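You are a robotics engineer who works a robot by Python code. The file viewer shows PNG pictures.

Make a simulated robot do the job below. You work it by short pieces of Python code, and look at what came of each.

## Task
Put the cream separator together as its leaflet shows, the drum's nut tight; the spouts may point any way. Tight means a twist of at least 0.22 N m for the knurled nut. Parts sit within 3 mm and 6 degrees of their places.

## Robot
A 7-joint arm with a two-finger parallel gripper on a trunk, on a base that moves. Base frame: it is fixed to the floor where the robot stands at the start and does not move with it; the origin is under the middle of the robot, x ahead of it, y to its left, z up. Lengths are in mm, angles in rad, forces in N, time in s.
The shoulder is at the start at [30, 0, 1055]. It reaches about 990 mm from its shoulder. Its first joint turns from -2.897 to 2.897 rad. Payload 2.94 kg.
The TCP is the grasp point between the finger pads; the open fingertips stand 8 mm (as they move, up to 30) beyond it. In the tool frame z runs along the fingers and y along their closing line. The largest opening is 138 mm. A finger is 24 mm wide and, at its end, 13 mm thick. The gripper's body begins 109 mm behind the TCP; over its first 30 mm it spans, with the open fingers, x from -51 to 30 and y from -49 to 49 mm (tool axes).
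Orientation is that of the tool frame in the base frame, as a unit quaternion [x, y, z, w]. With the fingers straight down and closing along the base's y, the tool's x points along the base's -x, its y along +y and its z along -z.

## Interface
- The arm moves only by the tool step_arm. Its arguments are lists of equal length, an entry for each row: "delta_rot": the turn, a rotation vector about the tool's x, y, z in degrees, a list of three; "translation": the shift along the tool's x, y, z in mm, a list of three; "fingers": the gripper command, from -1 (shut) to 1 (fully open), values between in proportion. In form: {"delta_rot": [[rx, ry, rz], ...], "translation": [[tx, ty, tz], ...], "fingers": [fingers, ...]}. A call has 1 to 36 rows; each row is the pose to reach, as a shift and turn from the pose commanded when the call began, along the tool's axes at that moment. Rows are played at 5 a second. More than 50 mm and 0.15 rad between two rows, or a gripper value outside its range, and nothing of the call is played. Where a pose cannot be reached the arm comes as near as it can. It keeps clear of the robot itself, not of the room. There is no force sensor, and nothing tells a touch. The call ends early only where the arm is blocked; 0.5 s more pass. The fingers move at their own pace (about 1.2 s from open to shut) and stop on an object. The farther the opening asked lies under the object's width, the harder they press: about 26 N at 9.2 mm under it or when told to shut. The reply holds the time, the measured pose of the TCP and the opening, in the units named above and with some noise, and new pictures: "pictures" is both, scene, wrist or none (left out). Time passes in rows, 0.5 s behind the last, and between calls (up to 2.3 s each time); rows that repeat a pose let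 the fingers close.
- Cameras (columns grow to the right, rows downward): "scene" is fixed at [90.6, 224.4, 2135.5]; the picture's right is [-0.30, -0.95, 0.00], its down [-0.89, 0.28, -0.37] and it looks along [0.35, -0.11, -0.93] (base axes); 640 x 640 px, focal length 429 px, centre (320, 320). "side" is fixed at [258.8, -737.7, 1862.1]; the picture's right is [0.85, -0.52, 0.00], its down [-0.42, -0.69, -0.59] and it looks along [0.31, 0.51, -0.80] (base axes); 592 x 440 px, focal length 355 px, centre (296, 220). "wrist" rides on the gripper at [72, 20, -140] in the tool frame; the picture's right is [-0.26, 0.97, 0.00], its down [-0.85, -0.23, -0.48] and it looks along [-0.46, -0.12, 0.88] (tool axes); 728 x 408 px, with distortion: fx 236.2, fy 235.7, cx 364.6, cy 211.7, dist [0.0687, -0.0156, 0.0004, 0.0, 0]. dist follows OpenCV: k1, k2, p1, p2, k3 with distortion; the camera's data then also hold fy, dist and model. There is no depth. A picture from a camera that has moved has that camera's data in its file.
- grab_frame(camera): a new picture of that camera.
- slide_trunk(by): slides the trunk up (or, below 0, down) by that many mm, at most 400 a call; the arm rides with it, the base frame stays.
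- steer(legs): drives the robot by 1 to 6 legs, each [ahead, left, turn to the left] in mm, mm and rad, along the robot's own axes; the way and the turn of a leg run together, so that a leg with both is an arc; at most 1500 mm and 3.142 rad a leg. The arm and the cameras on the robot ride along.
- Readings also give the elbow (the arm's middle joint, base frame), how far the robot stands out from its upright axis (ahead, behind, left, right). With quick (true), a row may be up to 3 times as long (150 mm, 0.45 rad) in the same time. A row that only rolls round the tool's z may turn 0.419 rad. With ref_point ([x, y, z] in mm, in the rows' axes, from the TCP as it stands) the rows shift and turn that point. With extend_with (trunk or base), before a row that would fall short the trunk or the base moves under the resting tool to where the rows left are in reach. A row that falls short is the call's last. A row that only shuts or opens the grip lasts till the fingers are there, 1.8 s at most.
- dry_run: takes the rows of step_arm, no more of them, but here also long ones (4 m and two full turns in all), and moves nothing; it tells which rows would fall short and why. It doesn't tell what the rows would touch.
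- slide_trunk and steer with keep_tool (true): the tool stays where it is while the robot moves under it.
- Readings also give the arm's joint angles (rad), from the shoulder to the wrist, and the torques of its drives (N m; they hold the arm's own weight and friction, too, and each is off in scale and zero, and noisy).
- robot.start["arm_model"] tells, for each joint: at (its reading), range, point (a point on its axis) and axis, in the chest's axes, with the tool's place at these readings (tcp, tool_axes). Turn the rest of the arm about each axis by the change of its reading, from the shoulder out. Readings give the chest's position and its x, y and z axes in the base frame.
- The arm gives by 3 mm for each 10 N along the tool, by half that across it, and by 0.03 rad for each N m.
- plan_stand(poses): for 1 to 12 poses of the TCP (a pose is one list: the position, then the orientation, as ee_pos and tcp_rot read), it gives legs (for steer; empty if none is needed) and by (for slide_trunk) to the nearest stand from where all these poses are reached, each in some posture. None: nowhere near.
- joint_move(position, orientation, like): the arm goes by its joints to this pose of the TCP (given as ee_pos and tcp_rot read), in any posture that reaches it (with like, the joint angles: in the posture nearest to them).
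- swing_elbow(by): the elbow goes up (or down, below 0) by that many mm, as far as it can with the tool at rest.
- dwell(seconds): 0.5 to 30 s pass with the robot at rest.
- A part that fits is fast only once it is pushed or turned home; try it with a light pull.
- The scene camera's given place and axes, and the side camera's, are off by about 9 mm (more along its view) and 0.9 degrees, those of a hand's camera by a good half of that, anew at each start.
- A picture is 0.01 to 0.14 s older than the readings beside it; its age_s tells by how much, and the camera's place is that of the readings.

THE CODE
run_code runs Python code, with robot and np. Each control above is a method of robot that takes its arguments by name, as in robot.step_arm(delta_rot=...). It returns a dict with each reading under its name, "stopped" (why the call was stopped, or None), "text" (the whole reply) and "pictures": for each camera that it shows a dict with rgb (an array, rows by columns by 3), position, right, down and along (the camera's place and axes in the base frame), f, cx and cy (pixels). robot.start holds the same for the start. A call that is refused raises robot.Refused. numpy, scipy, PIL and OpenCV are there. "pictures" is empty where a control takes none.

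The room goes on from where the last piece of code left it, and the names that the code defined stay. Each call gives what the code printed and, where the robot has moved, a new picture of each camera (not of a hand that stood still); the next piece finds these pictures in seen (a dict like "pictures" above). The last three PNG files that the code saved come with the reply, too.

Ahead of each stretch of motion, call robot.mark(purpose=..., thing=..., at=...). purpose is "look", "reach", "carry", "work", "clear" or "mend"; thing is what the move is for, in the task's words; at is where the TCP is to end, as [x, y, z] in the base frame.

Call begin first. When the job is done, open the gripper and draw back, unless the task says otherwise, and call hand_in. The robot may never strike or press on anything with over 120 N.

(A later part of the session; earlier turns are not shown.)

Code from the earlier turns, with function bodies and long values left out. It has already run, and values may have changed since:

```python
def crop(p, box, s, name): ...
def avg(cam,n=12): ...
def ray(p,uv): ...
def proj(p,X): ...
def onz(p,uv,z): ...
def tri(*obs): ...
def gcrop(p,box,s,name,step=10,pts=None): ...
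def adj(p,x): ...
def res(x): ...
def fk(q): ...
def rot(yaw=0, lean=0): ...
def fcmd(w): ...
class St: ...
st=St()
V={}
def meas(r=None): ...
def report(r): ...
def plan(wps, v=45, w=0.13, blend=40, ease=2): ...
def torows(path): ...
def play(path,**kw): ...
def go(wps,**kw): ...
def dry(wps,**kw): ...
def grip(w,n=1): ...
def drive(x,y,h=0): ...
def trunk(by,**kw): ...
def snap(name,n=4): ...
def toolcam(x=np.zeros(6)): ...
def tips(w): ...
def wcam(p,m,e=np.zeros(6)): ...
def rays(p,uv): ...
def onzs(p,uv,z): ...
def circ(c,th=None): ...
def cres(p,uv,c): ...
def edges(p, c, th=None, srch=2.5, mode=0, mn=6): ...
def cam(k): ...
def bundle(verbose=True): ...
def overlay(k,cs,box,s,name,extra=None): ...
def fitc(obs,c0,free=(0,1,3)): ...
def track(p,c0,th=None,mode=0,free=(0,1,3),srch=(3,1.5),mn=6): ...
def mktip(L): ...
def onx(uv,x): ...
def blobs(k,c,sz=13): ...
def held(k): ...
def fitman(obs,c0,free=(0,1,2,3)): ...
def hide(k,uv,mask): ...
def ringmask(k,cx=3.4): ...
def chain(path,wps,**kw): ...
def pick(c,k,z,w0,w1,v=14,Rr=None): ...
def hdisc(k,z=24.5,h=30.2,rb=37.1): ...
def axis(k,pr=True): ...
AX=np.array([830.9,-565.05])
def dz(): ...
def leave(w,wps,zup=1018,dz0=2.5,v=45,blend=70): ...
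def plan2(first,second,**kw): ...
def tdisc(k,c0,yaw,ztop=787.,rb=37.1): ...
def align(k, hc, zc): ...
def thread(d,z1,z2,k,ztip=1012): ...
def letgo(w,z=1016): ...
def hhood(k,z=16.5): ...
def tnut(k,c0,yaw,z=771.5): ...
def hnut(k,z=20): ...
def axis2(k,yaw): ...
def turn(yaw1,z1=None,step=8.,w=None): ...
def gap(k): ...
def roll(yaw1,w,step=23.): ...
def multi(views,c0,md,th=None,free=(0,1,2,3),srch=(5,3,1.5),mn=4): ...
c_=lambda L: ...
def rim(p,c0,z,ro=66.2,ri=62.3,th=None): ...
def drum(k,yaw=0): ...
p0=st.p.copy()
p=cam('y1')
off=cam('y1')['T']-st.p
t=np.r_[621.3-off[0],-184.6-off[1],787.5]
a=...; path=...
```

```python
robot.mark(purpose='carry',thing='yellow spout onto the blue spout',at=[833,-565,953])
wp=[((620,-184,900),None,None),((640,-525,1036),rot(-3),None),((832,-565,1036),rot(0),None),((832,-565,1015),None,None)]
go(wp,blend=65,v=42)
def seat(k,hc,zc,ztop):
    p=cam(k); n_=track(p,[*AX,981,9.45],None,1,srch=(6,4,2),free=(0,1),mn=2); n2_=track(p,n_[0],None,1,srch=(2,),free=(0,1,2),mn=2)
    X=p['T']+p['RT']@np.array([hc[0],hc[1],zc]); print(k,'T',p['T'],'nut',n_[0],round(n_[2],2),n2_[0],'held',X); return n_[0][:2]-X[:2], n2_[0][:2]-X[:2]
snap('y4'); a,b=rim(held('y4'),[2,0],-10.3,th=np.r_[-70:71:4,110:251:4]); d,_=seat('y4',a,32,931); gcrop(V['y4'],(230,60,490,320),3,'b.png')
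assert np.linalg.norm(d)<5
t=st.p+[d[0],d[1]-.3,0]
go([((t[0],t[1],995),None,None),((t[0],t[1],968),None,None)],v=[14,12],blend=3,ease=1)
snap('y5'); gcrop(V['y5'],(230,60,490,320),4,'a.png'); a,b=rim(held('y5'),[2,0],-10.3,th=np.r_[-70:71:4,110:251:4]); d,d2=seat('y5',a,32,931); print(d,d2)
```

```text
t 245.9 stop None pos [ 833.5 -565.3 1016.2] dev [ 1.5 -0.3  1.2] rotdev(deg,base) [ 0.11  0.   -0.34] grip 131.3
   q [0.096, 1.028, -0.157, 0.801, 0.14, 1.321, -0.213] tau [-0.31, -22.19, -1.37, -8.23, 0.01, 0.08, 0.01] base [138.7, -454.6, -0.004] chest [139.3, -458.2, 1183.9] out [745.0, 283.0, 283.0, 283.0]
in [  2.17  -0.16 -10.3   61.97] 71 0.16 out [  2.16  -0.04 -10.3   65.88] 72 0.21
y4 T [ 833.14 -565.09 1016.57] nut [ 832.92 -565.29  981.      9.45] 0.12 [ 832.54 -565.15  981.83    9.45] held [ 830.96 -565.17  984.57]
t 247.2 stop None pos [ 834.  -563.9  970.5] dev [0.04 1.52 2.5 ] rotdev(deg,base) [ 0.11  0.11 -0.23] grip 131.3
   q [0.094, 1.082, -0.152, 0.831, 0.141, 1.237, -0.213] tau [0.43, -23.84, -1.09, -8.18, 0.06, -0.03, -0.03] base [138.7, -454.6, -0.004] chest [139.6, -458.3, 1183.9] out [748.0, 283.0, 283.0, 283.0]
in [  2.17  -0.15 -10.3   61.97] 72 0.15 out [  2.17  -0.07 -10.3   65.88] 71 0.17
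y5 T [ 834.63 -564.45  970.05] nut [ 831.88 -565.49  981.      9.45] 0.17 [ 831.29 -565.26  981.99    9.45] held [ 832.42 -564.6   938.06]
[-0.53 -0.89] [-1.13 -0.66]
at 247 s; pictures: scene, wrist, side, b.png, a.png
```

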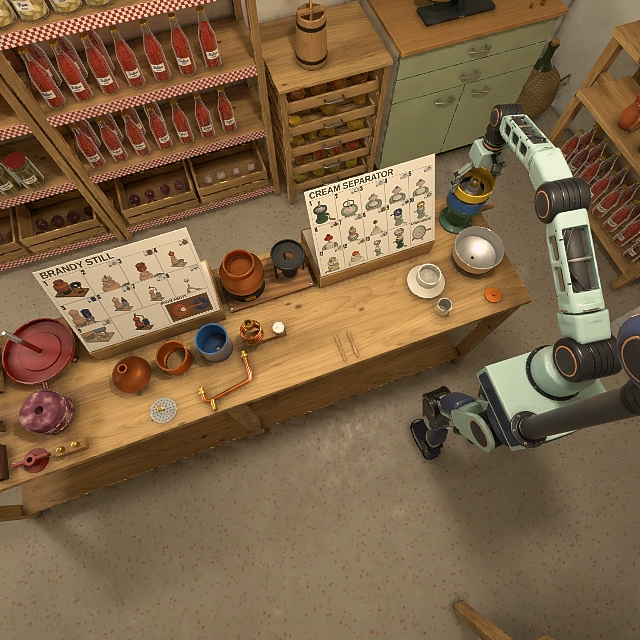

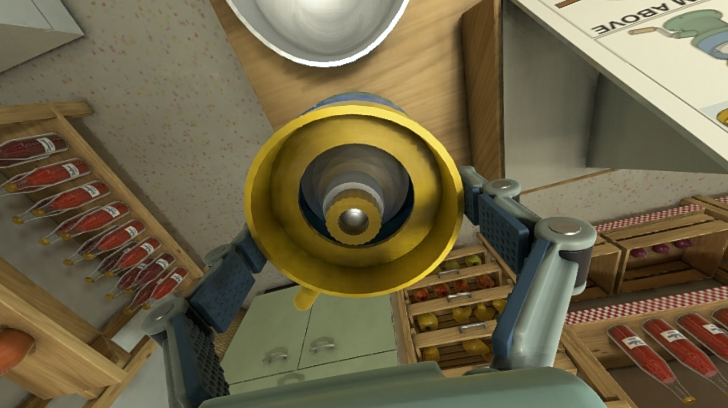

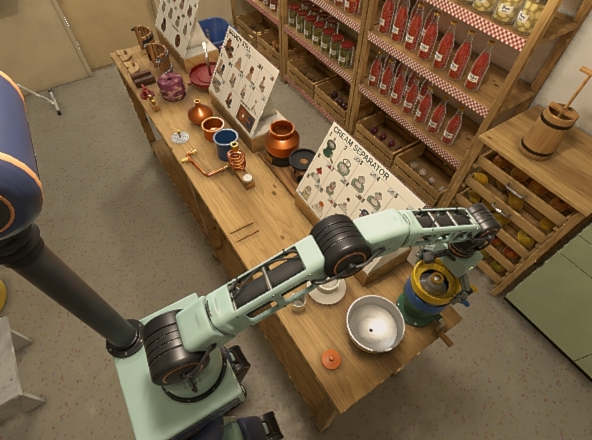

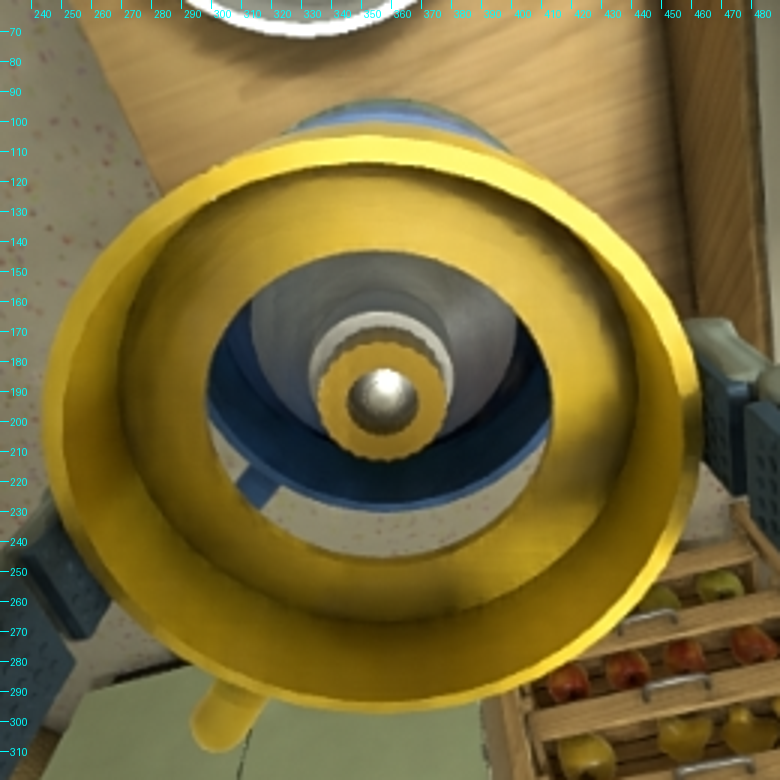

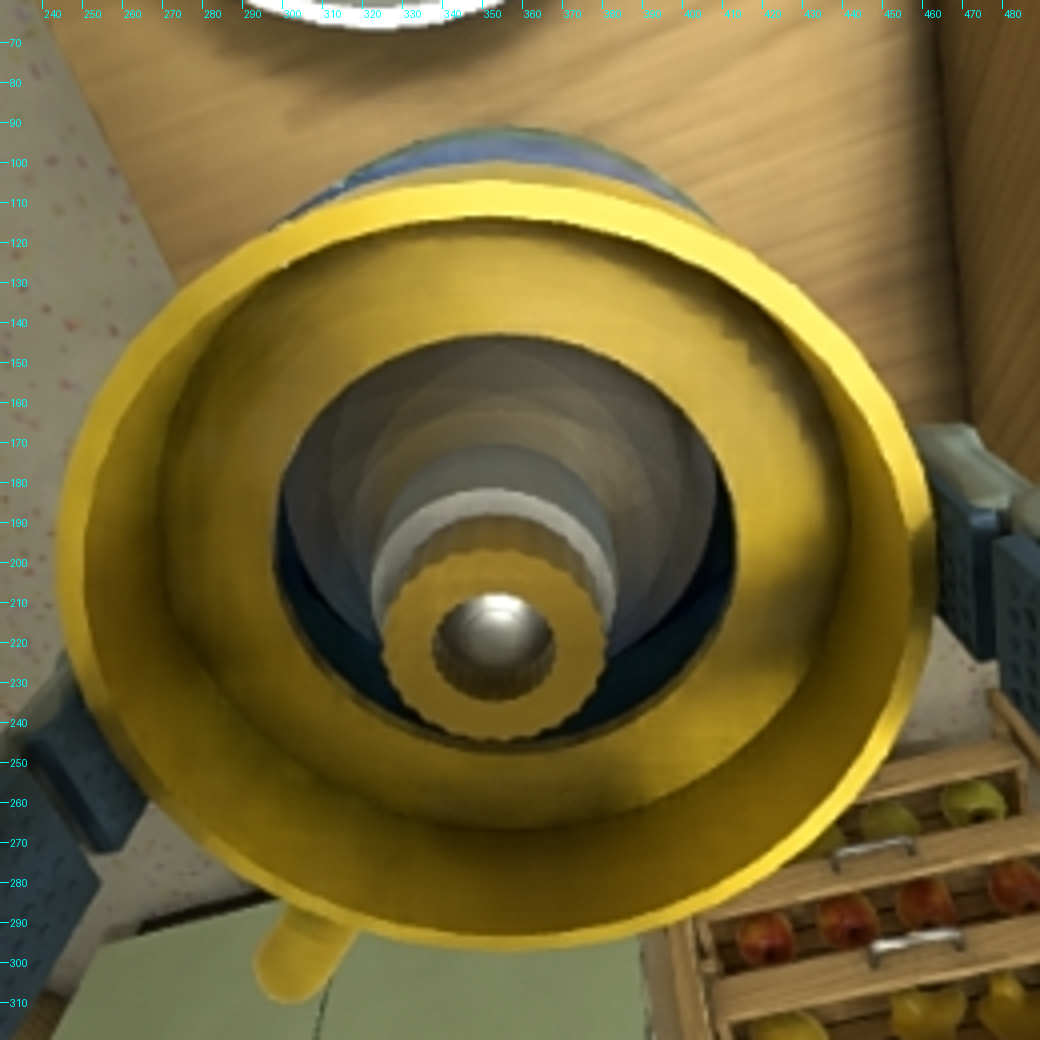

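```python
t=st.p+[-0.5,-1.2,0]
go([((t[0],t[1],964),None,None),((t[0],t[1],949),None,None)],v=4.5,blend=1,ease=1)
snap('y6'); a,b=rim(held('y6'),[2,0],-10.3,th=np.r_[-70:71:4,110:251:4]); seat('y6',a,32,931)
gcrop(V['y2'],(0,170,290,400),4,'a.png'); gcrop(V['h2'],(170,130,380,400),4,'b.png')
```

```text
t 248.7 stop None pos [ 833.4 -566.4  953.5] dev [-0.06  0.22  4.5 ] rotdev(deg,base) [-0.11  0.   -0.23] grip 131.3
   q [0.096, 1.098, -0.15, 0.846, 0.141, 1.204, -0.216] tau [0.94, -18.46, -0.29, -5.28, 0.31, 0.29, -0.07] base [138.7, -454.6, -0.004] chest [138.8, -458.1, 1184.1] out [747.0, 283.0, 283.0, 283.0]
in [  2.16  -0.16 -10.3   61.95] 72 0.15 out [  2.16  -0.08 -10.3   65.86] 72 0.25
y6 T [ 833.8  -567.04  953.98] nut [ 831.43 -565.51  981.      9.45] 0.44 [ 831.04 -565.37  981.58    9.45] held [ 831.66 -567.21  921.98]
at 249 s; pictures: scene, wrist, side, a.png, b.png
```

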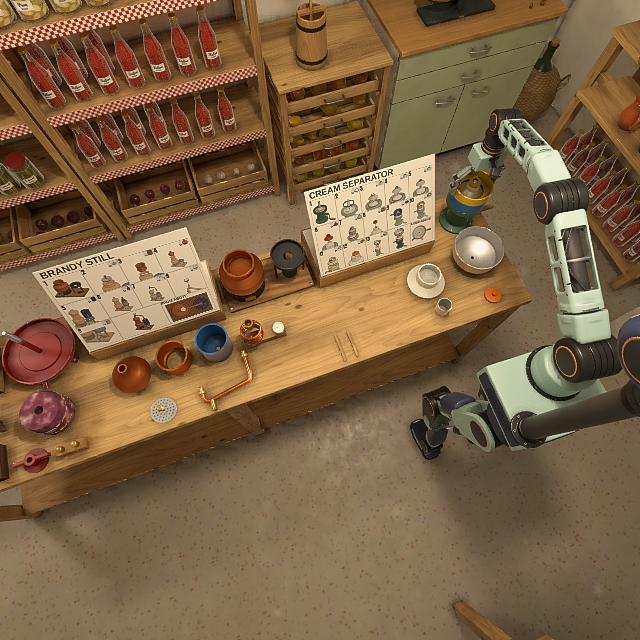

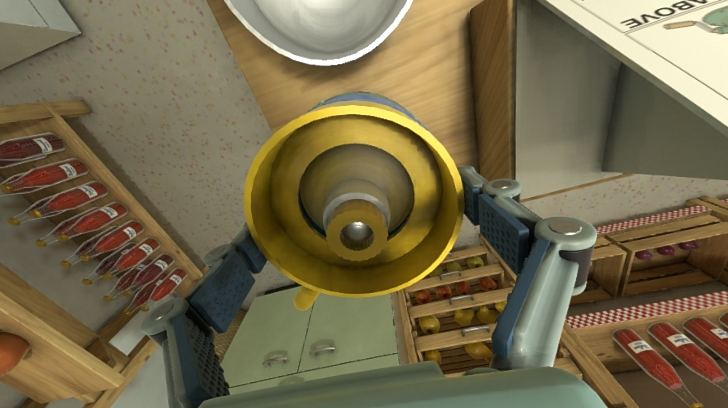

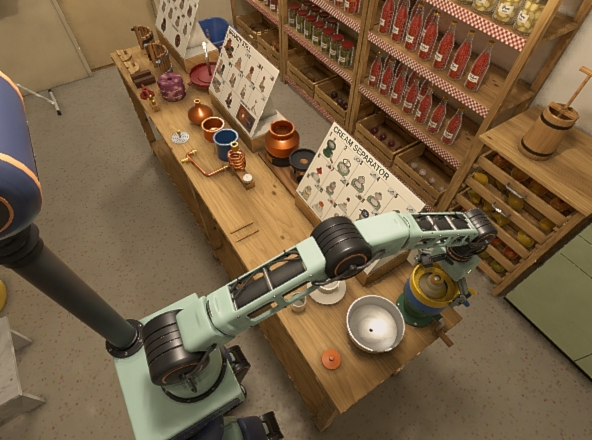

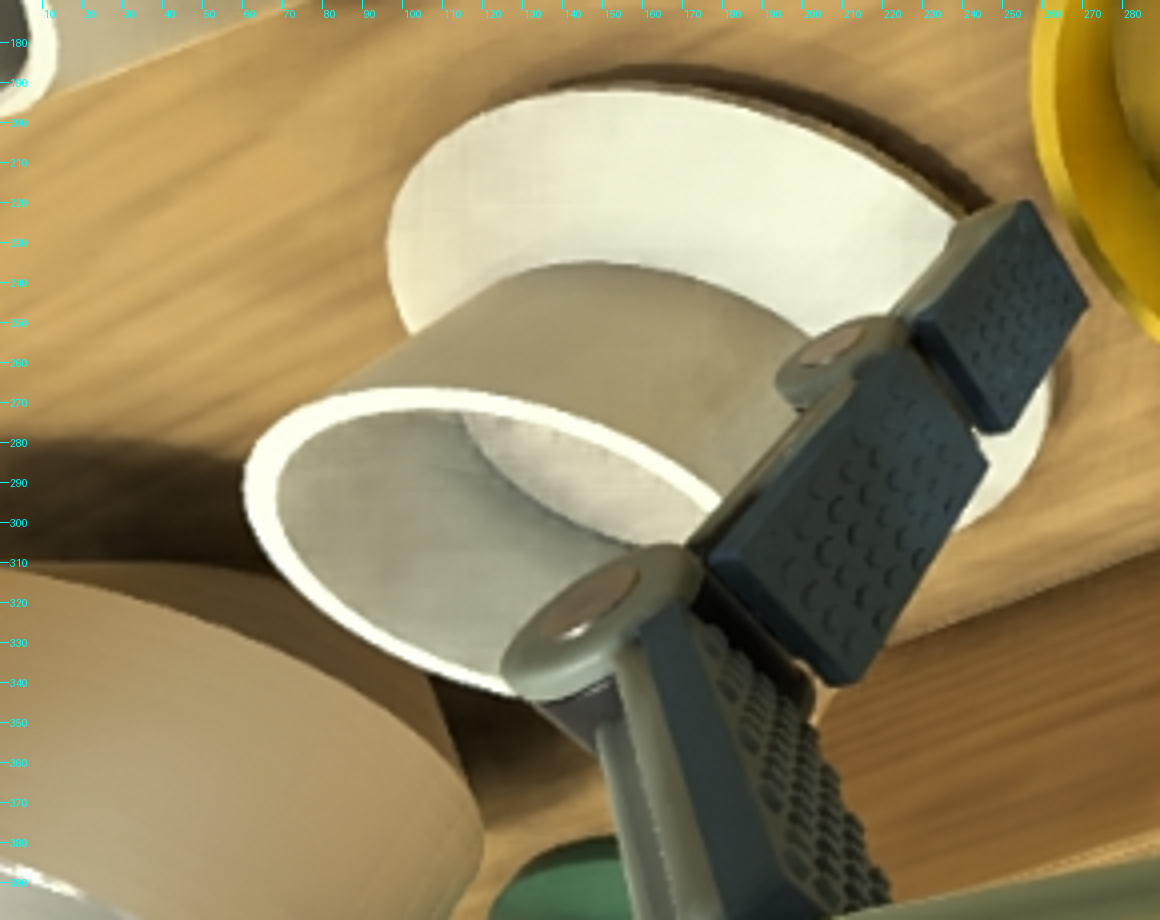

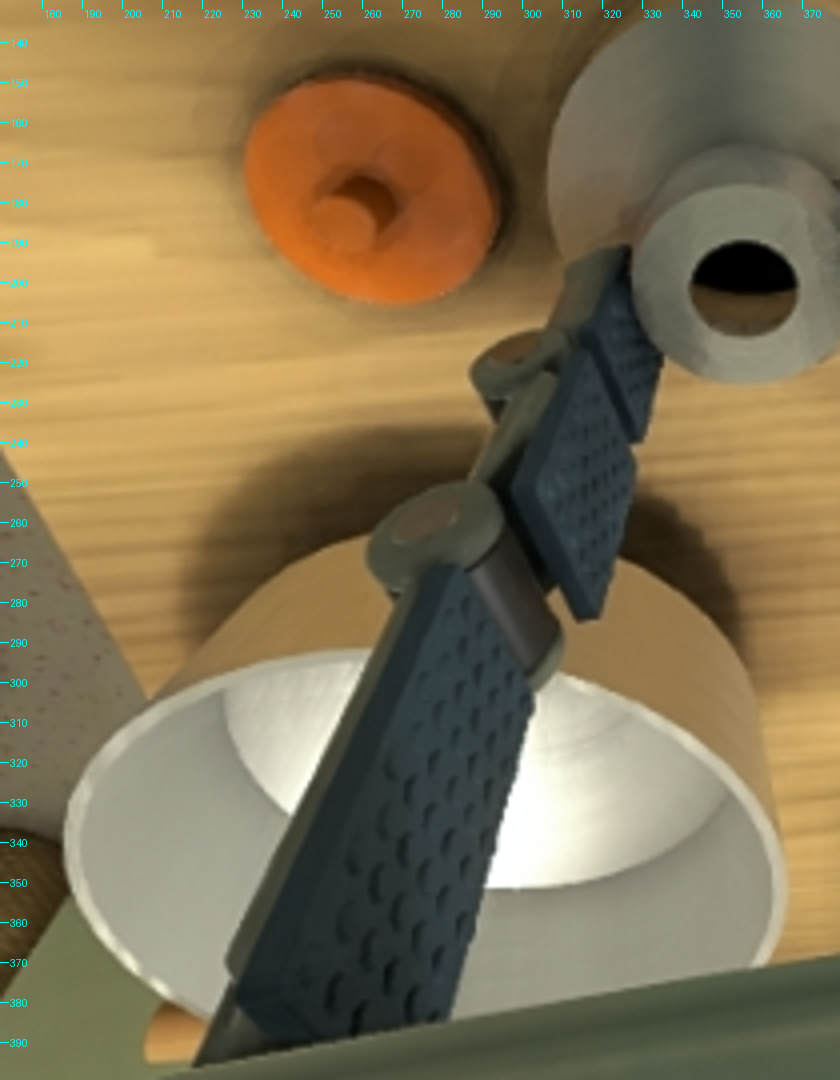

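```python
cC=multi(['h1','h2','l1','n8','n14_5','a1','a2','y1'],[621,-354,828,38],2); print('chamber rim mid',cC); cC=cC[0]
a=lambda L:[(0+x/4-.5,170+y/4-.5) for x,y in L]
for n,u,z,r in (('out',[(243,485),(400,386),(600,430),(330,615),(500,692)],828,40),('in',[(277,490),(420,409),(600,453),(340,600),(480,672)],828,36),
 ('cupbot',[(520,275),(600,261),(700,277),(800,330)],790,40),('floor',[(465,420),(520,490),(620,543)],790,36),('flange',[(386,240),(470,120),(620,88),(800,125),(950,220),(1050,410)],768,66)):
    print('chamber',n,fitman([('y2',a(u))],[*cC[:2],z,r],(2,3)))
cW=multi(['h1','l1','n16_4','n10','n5'],[660,-551,835,82],2,srch=(8,5,3,1.5)); print('bowl rim mid',cW); cW=cW[0]
overlay('n16_4',[cW],(120,70,320,245),5,'a.png'); overlay('l1',[cW],(45,110,225,225),6,'b.png')
gcrop(V['y1'],(0,250,170,408),6,'c.png')
```

```text
chamber rim mid (array([ 621.71, -352.9 ,  826.35,   38.94]), np.float64(0.59), [48, 48, 61, 66, 65, 55, 59, 55])
chamber out (array([ 621.71, -352.9 ,  826.16,   39.19]), np.float64(0.47122909260953033))
chamber in (array([ 621.71, -352.9 ,  825.93,   34.97]), np.float64(0.6335151186070149))
chamber cupbot (array([ 621.71, -352.9 ,  790.54,   38.49]), np.float64(0.33952587528638306))
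chamber floor (array([ 621.71, -352.9 ,  798.44,   31.31]), np.float64(0.3362871647664461))
chamber flange (array([ 621.71, -352.9 ,  771.72,   65.57]), np.float64(0.5742760721368899))
bowl rim mid (array([ 658.23, -550.4 ,  842.44,   83.75]), np.float64(0.58), [56, 70, 72, 63, 56])
at 249 s; pictures: a.png, b.png, c.png
```

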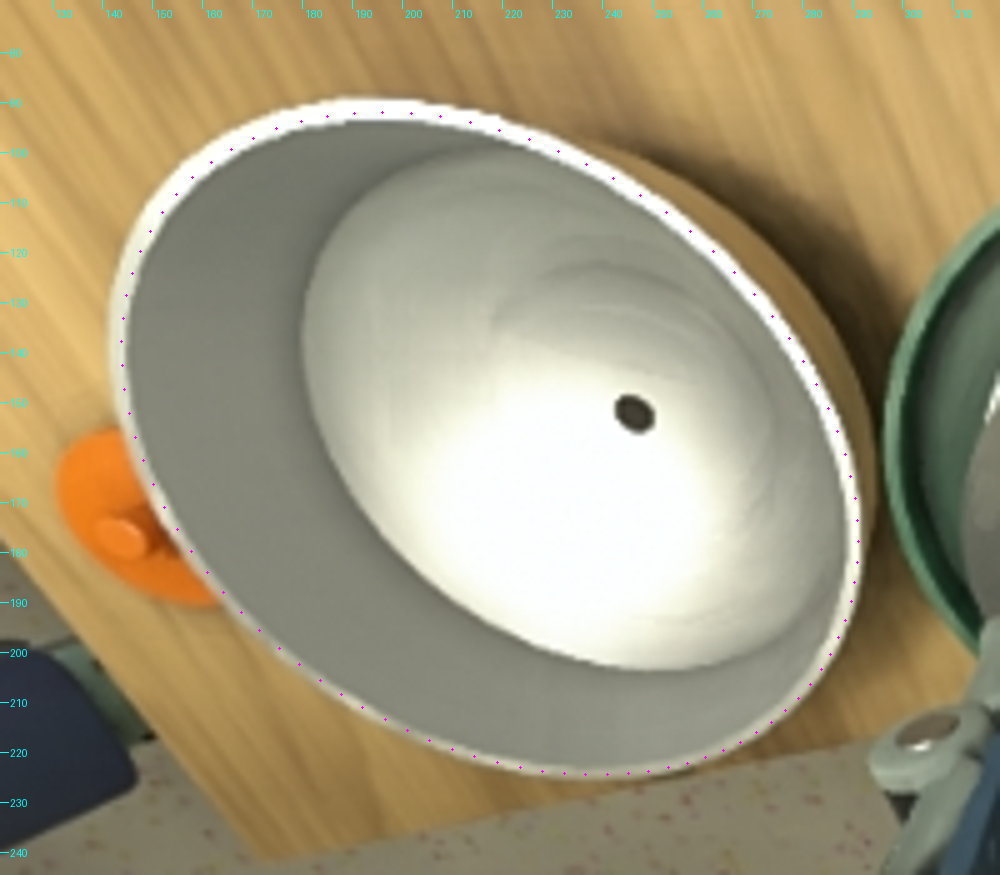

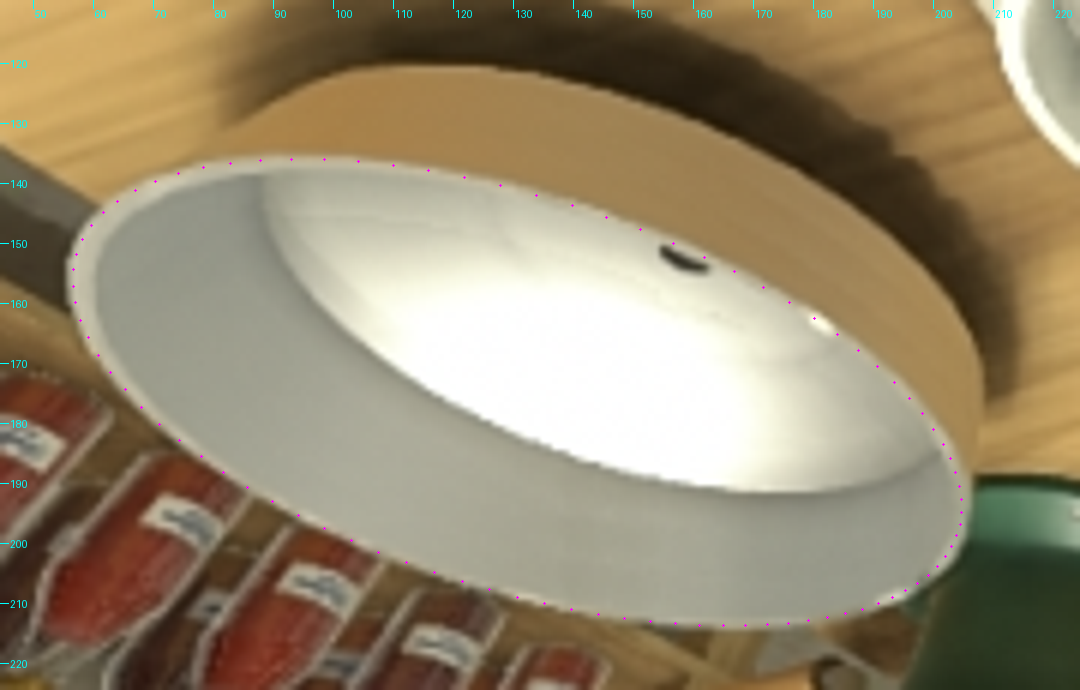

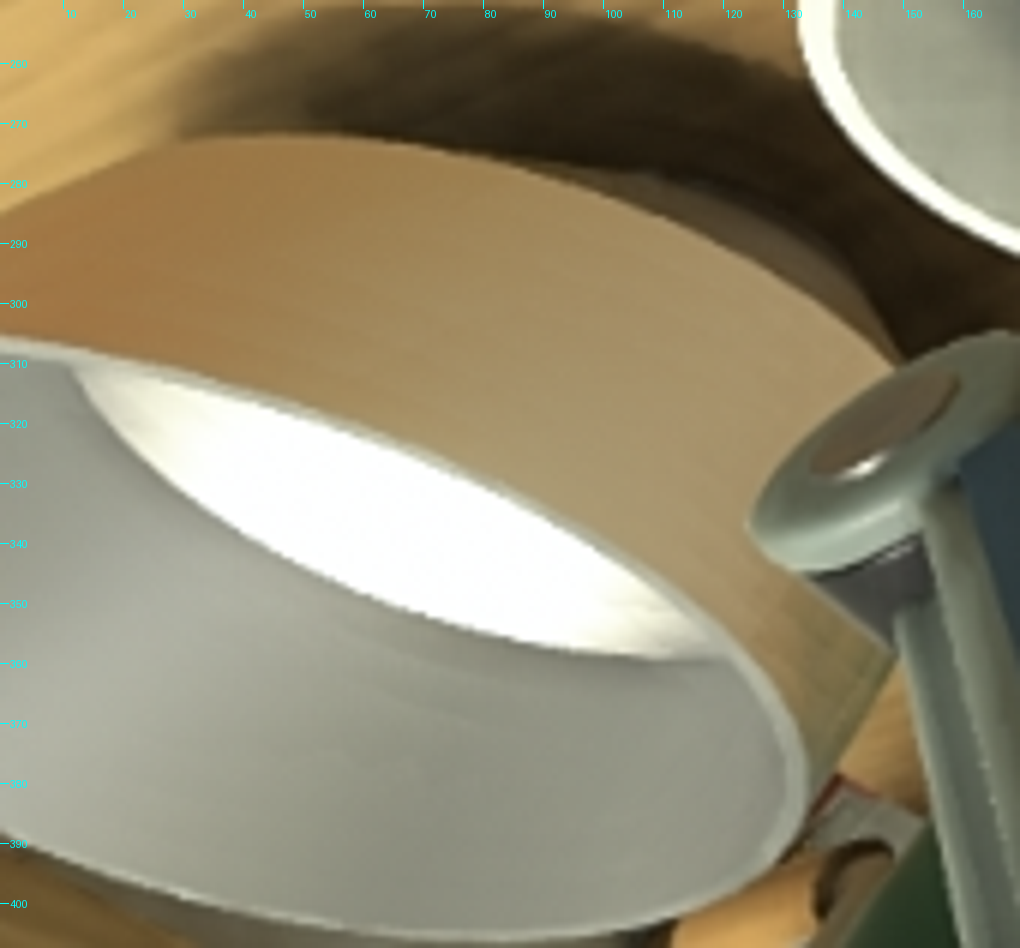

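```python
robot.mark(purpose='clear',thing='yellow spout',at=[833,-565,1015])
p0=st.p+[-.3,1.2,0]
path=chain([(p0+[0,0,4],st.R,118.),(p0+[0,0,4],st.R,138.),(p0+[0,0,5.5],st.R,138.)],[((p0[0],p0[1],978),None,138),((p0[0],p0[1],1018),None,138)],v=[10,25],blend=2,ease=1)
play(path); snap('y7'); gcrop(V['y7'],(260,70,460,260),5,'a.png')
p=cam('y7'); a,b=rim(p,AX,964); seat('y7',(0,0),0,0)
robot.mark(purpose='reach',thing='float chamber',at=[622,-353,831])
go([((690,-530,1020),rot(0),115),((621,-365,950),rot(0),102),((621,-353,880),rot(0),100)],blend=70)
snap('k1'); gcrop(V['k1'],(260,80,470,270),5,'b.png'); p=cam('k1'); print(p['T']); a,b=rim(p,[621.7,-352.9],826.2,39.5,35.5)
print(track(p,[*a[:2],771.7,65.8],np.r_[100:280:4],-1,srch=(3,2))[::2])
```

```text
t 250.9 stop None pos [ 832.7 -565.8 1018.8] dev [-0.46 -0.38  0.8 ] rotdev(deg,base) [-0.11  0.    0.34] grip 138.0
   q [0.098, 1.023, -0.15, 0.801, 0.131, 1.323, -0.218] tau [0.52, -22.79, -1.09, -7.81, 0.06, -0.06, -0.06] base [138.7, -454.6, -0.004] chest [139.6, -458.2, 1183.9] out [746.0, 283.0, 283.0, 283.0]
in [ 831.06 -566.74  964.     61.75] 72 0.13 out [ 831.03 -566.63  964.     65.67] 72 0.18
y7 T [ 833.13 -566.21 1019.21] nut [ 830.62 -565.69  981.      9.45] 0.15 [ 831.03 -565.84  980.08    9.45] held [ 833.13 -566.21 1019.21]
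t 253.4 stop None pos [ 621.7 -353.2  878.5] dev [ 0.7 -0.2 -1.5] rotdev(deg,base) [-0.23  0.11 -0.23] grip 100.1
   q [-0.312, 0.709, -0.096, 1.908, 0.113, 0.532, 0.14] tau [0.74, -17.04, -0.63, -4.72, 0.16, -0.06, -0.07] base [138.7, -454.6, -0.004] chest [139.4, -458.2, 1184.0] out [534.0, 283.0, 283.0, 283.0]
[ 622.15 -353.34  879.5 ]
in [ 621.67 -353.55  826.2    35.48] 72 0.15 out [ 621.68 -353.53  826.2    39.78] 67 0.27
(array([ 621.72, -353.6 ,  771.7 ,   65.96]), np.float64(0.12827165493525838))
at 253 s; pictures: scene, wrist, side, a.png, b.png
```

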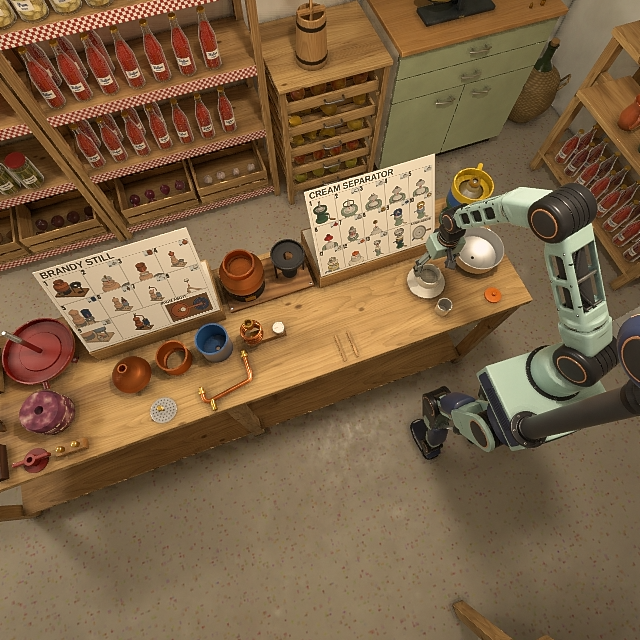

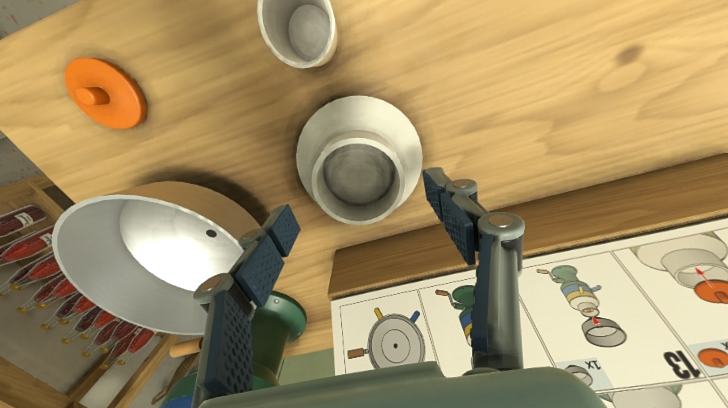

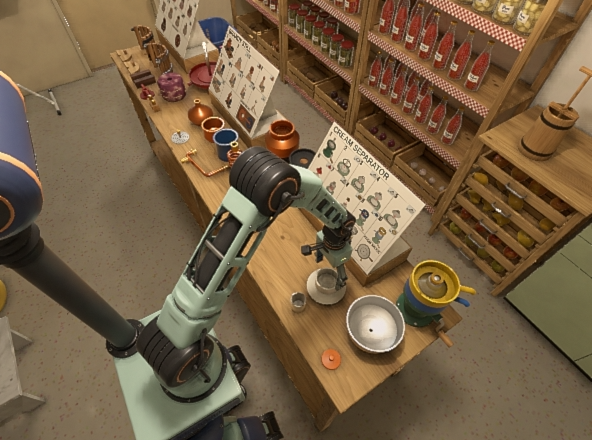

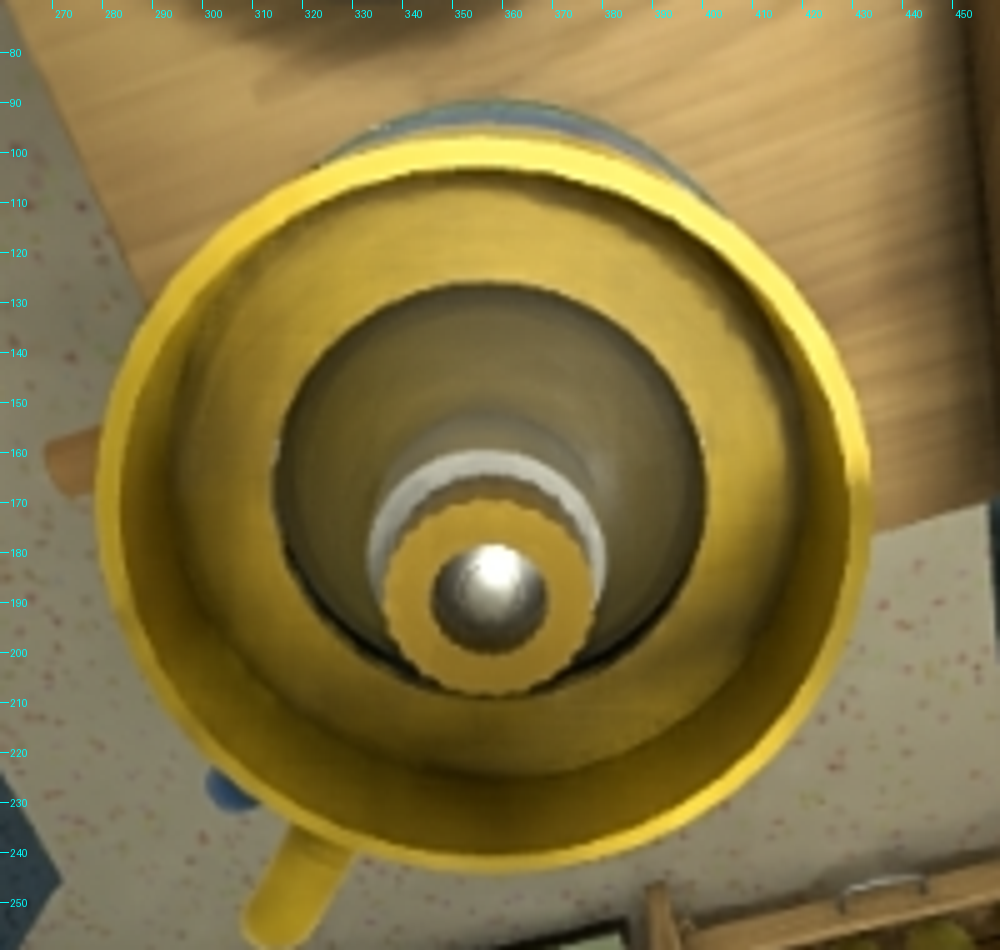

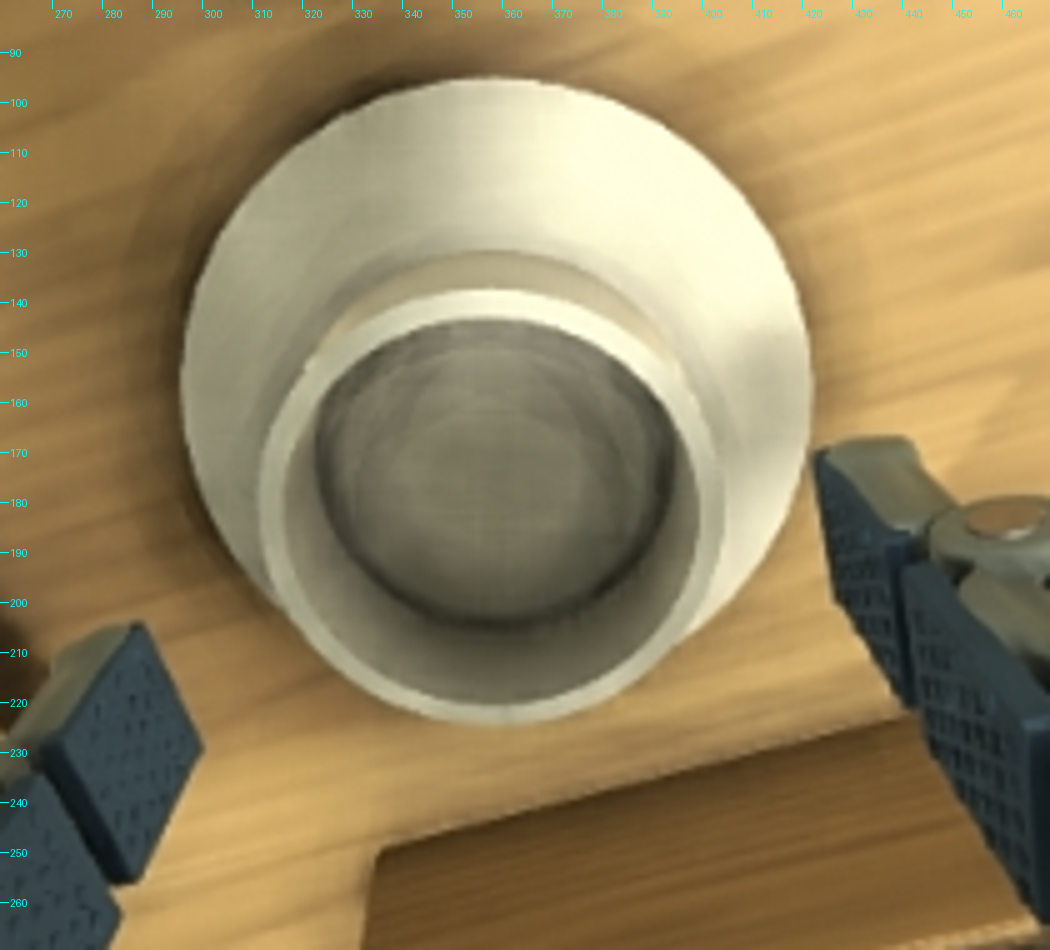

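```python
pick([621.7,-353.55],'k1',831,96,68,v=16)
snap('k2'); a,b=rim(held('k2'),[0,0],5,39.7,35.5,th=np.r_[-70:71:4,110:251:4]); print(track(held('k2'),[*a[:2],59.5,65.9],np.r_[-70:90:4],0,srch=(3,2))[::2])
gcrop(V['k2'],(260,80,470,290),4,'a.png')
wp=[((620,-355,930),None,None),((640,-525,1075),None,None),((831.5,-566,1075),None,None),((831.5,-566,1060),None,None)]
dry(wp,blend=60,v=42)
def bowlref(k):
    p=cam(k); a=track(p,[658.2,-550.4,842.4,82.4],np.r_[-75:76:3],1,srch=(4,2),free=(0,1),mn=4); b=track(p,[*a[0][:2],842.4,85.3],np.r_[-75:76:3],-1,srch=(2,1.5),free=(0,1),mn=4)
    print(k,'bowl',a[0],len(a[1]),round(a[2],2),b[0],len(b[1]),round(b[2],2)); return (a[0][:2]+b[0][:2])/2
for k in ('y7','y4','u8','h3','e3','c4'): bowlref(k)
```

```text
t 255.4 stop None pos [ 621.9 -354.1  831.6] dev [ 1.35 -0.89  0.6 ] rotdev(deg,base) [ 0.   -0.11 -0.23] grip 79.9
   q [-0.288, 0.817, -0.072, 1.888, 0.126, 0.44, 0.122] tau [-0.31, -17.06, -1.25, -4.06, 0.0, 0.12, 0.04] base [138.7, -454.6, -0.004] chest [139.4, -458.2, 1183.9] out [534.0, 283.0, 283.0, 283.0]
in [ 0.34  0.11  5.   35.34] 63 0.24 out [ 0.35  0.08  5.   39.58] 68 0.28
(array([ 0.11, -0.13, 59.5 , 65.64]), np.float64(0.14134263060885754))
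every row is in reach
y7 bowl [ 656.84 -550.7   842.4    82.4 ] 43 0.22 [ 658.14 -550.64  842.4    85.3 ] 43 0.12
y4 bowl [ 658.63 -550.22  842.4    82.4 ] 43 0.15 [ 660.06 -550.11  842.4    85.3 ] 44 0.19
u8 bowl [ 657.36 -550.31  842.4    82.4 ] 43 0.19 [ 658.7  -550.25  842.4    85.3 ] 43 0.15
h3 bowl [ 657.6  -549.73  842.4    82.4 ] 46 0.21 [ 659.25 -549.68  842.4    85.3 ] 46 0.19
e3 bowl [ 657.16 -550.33  842.4    82.4 ] 45 0.2 [ 658.64 -550.36  842.4    85.3 ] 45 0.16
c4 bowl [ 657.73 -550.18  842.4    82.4 ] 45 0.25 [ 659.26 -550.12  842.4    85.3 ] 46 0.17
at 255 s; pictures: scene, wrist, side, a.png
```

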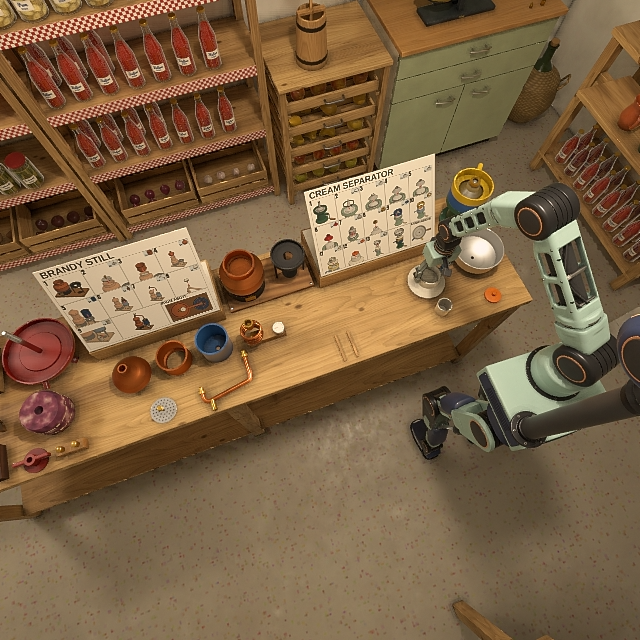

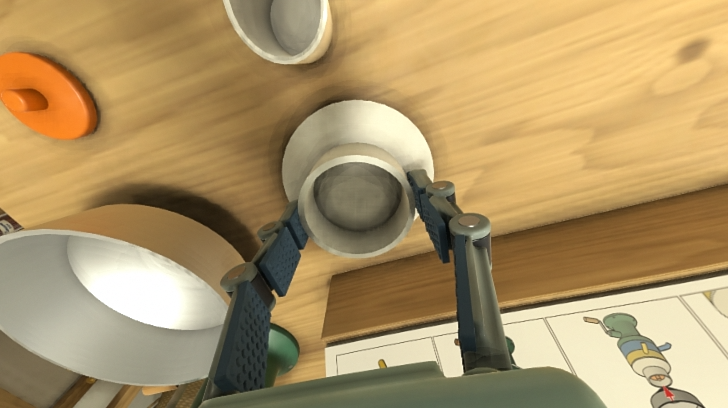

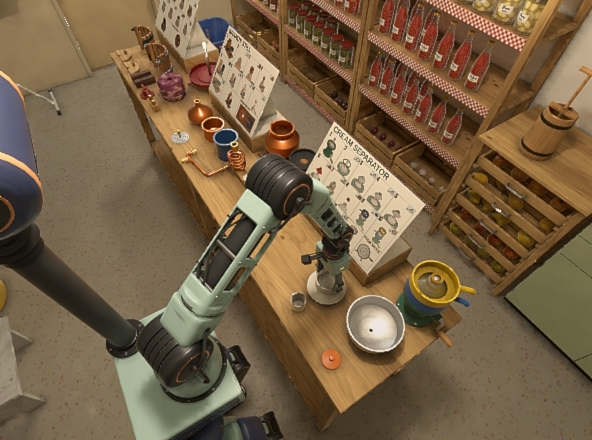

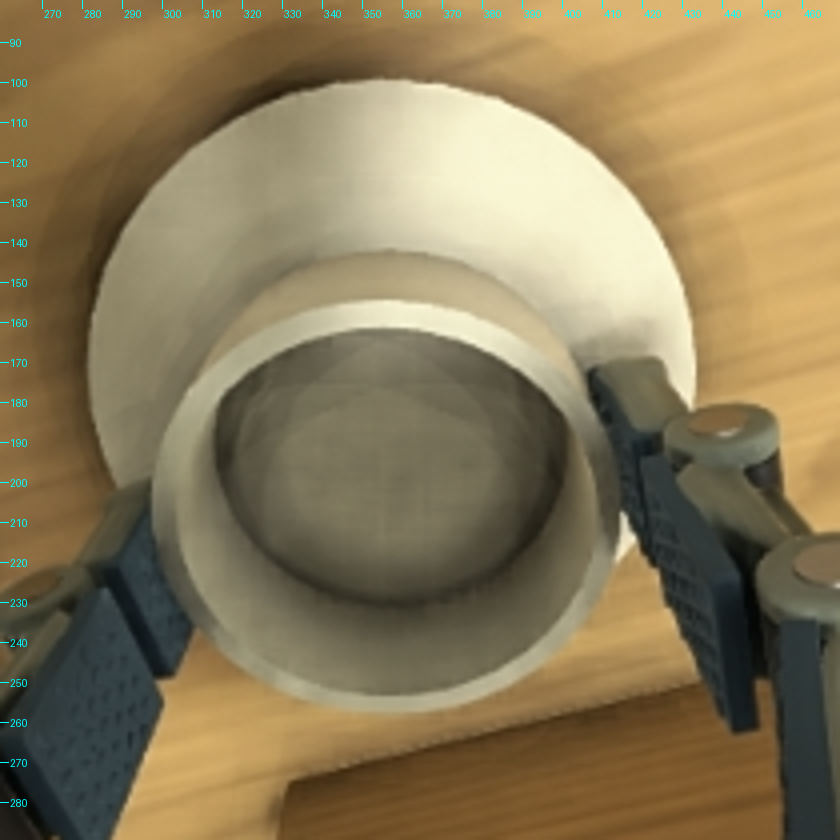

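```python
robot.mark(purpose='carry',thing='float chamber onto the yellow spout',at=[831,-566,1029])
go(wp,blend=60,v=42)
def cham(k):
    a,b=rim(held(k),[0,0],5.7,39.7,35.5,th=np.r_[-70:71:4,110:251:4]); f=track(held(k),[*a[:2],60.4,65.95],np.r_[-70:90:4],0,srch=(2,1.5),free=(0,1)); print('flange',f[::2])
    p=cam(k); hc=(a[:2]+f[0][:2])/2; X=p['T']+p['RT']@np.r_[hc,70]; tg=bowlref(k)+[173.3,-15.7]; print('T',p['T'],'held',X,'target',tg,'d',tg-X[:2]); return tg-X[:2]
snap('k3'); d=cham('k3'); gcrop(V['k3'],(250,50,470,290),4.5,'a.png')
```

```text
t 258.8 stop None pos [ 833.5 -565.8 1061.4] dev [2.  0.2 1.4] rotdev(deg,base) [ 0.    0.   -0.23] grip 79.9
   q [0.099, 1.011, -0.166, 0.703, 0.141, 1.436, -0.209] tau [-0.19, -23.31, -1.37, -8.18, -0.03, -0.09, 0.04] base [138.7, -454.6, -0.004] chest [138.2, -456.4, 1183.1] out [746.0, 283.0, 283.0, 283.0]
in [-0.01 -0.02  5.7  35.49] 62 0.26 out [ 0.04  0.03  5.7  39.81] 70 0.28
flange (array([-0.25, -0.11, 60.4 , 65.95]), np.float64(0.16282045912127618))
k3 bowl [ 657.77 -550.63  842.4    82.4 ] 45 0.16 [ 659.4  -550.58  842.4    85.3 ] 46 0.2
T [ 833.99 -566.1  1061.27] held [ 834.07 -566.11  991.27] target [ 831.89 -566.31] d [-2.18 -0.2 ]
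at 259 s; pictures: scene, wrist, side, a.png
```

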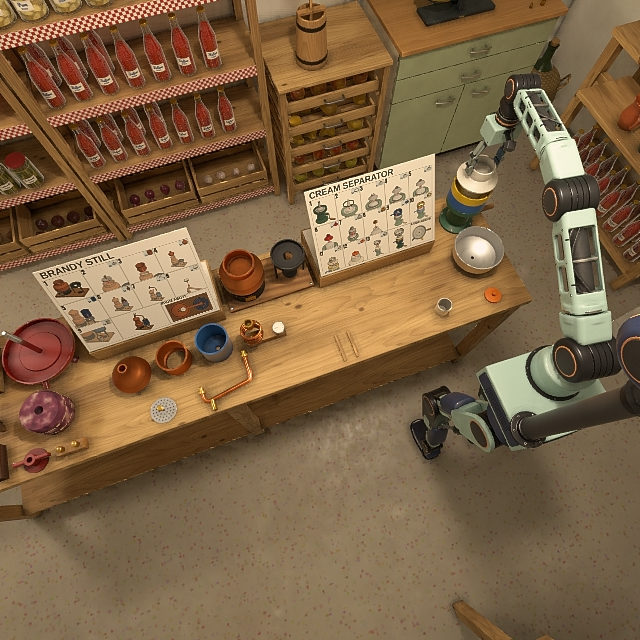

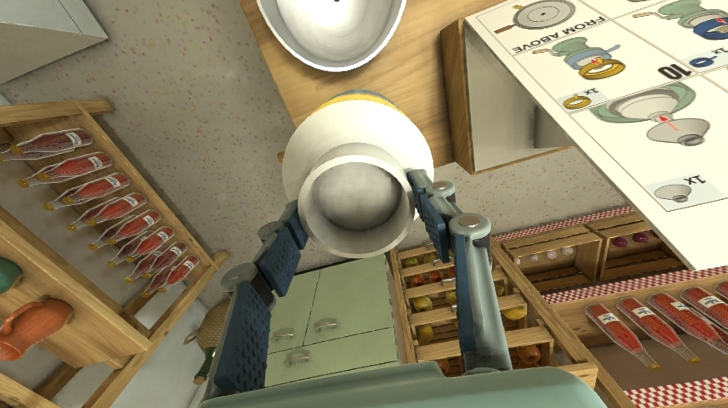

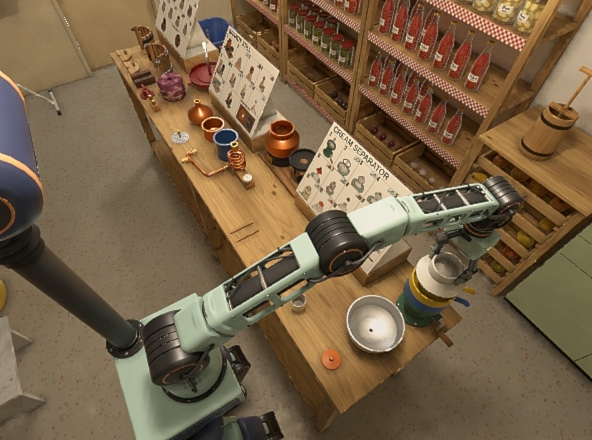

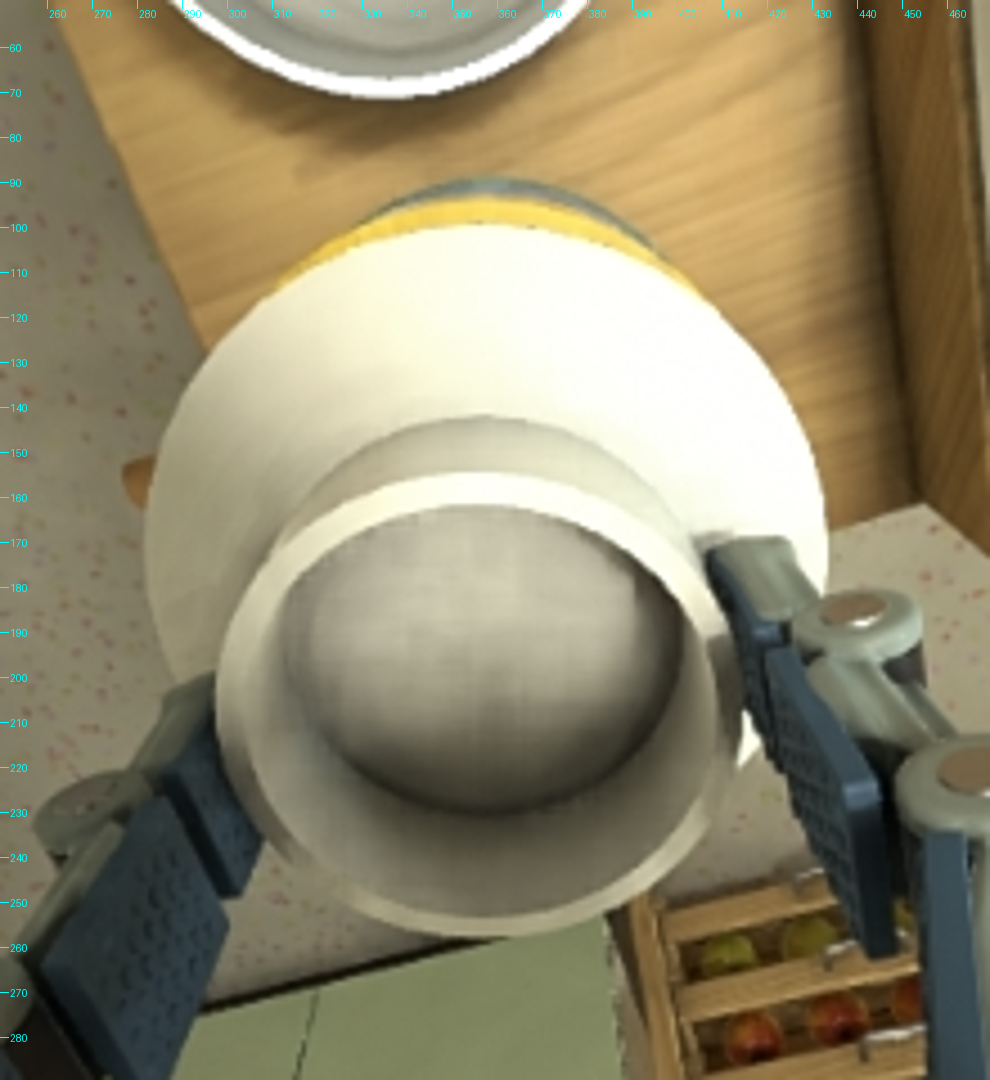

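```python
t=st.p+[d[0],d[1],0]
go([((t[0],t[1],1052),None,None),((t[0],t[1],1041),None,None)],v=7,blend=2,ease=1)
snap('k4'); d=cham('k4')
if np.linalg.norm(d)<2.5 and dz()<3:
    t=st.p+[d[0]*.8,d[1]*.8,0]
    go([((t[0],t[1],1038),None,None),((t[0],t[1],1024.5),None,None)],v=4.5,blend=1,ease=1)
    snap('k5'); d=cham('k5'); gcrop(V['k5'],(250,50,470,290),4.5,'a.png')
```

```text
t 259.9 stop None pos [ 830.8 -567.3 1042.8] dev [ 1.48 -1.1   1.8 ] rotdev(deg,base) [ 0.    0.   -0.23] grip 79.9
   q [0.096, 1.002, -0.164, 0.771, 0.141, 1.377, -0.216] tau [-0.24, -23.45, -1.18, -8.2, 0.07, -0.04, 0.01] base [138.7, -454.6, -0.004] chest [138.4, -456.5, 1183.1] out [744.0, 283.0, 283.0, 283.0]
in [-0.   -0.03  5.7  35.48] 62 0.23 out [ 0.01  0.01  5.7  39.82] 70 0.26
flange (array([-0.21, -0.13, 60.4 , 65.95]), np.float64(0.15188499265544234))
k4 bowl [ 656.72 -550.51  842.4    82.4 ] 45 0.18 [ 658.33 -550.33  842.4    85.3 ] 45 0.17
T [ 830.8  -567.09 1042.33] held [ 830.71 -567.04  972.33] target [ 830.83 -566.12] d [0.12 0.92]
t 261.1 stop None pos [ 828.7 -566.3 1028.2] dev [-0.71 -0.83  3.7 ] rotdev(deg,base) [ 0.   -0.11 -0.23] grip 79.9
   q [0.094, 1.011, -0.162, 0.799, 0.141, 1.342, -0.216] tau [0.15, -20.11, -0.77, -6.61, 0.16, -0.12, -0.06] base [138.7, -454.6, -0.004] chest [137.8, -456.5, 1183.2] out [743.0, 283.0, 283.0, 283.0]
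in [-0.   -0.02  5.7  35.5 ] 63 0.26 out [ 0.01 -0.03  5.7  39.83] 71 0.25
flange (array([-0.19, -0.13, 60.4 , 65.95]), np.float64(0.17890506132735415))
k5 bowl [ 656.29 -550.4   842.4    82.4 ] 44 0.21 [ 657.71 -550.32  842.4    85.3 ] 45 0.23
T [ 829.61 -565.92 1028.14] held [ 829.58 -566.    958.14] target [ 830.3  -566.06] d [ 0.72 -0.07]
at 261 s; pictures: scene, wrist, side, a.png
```

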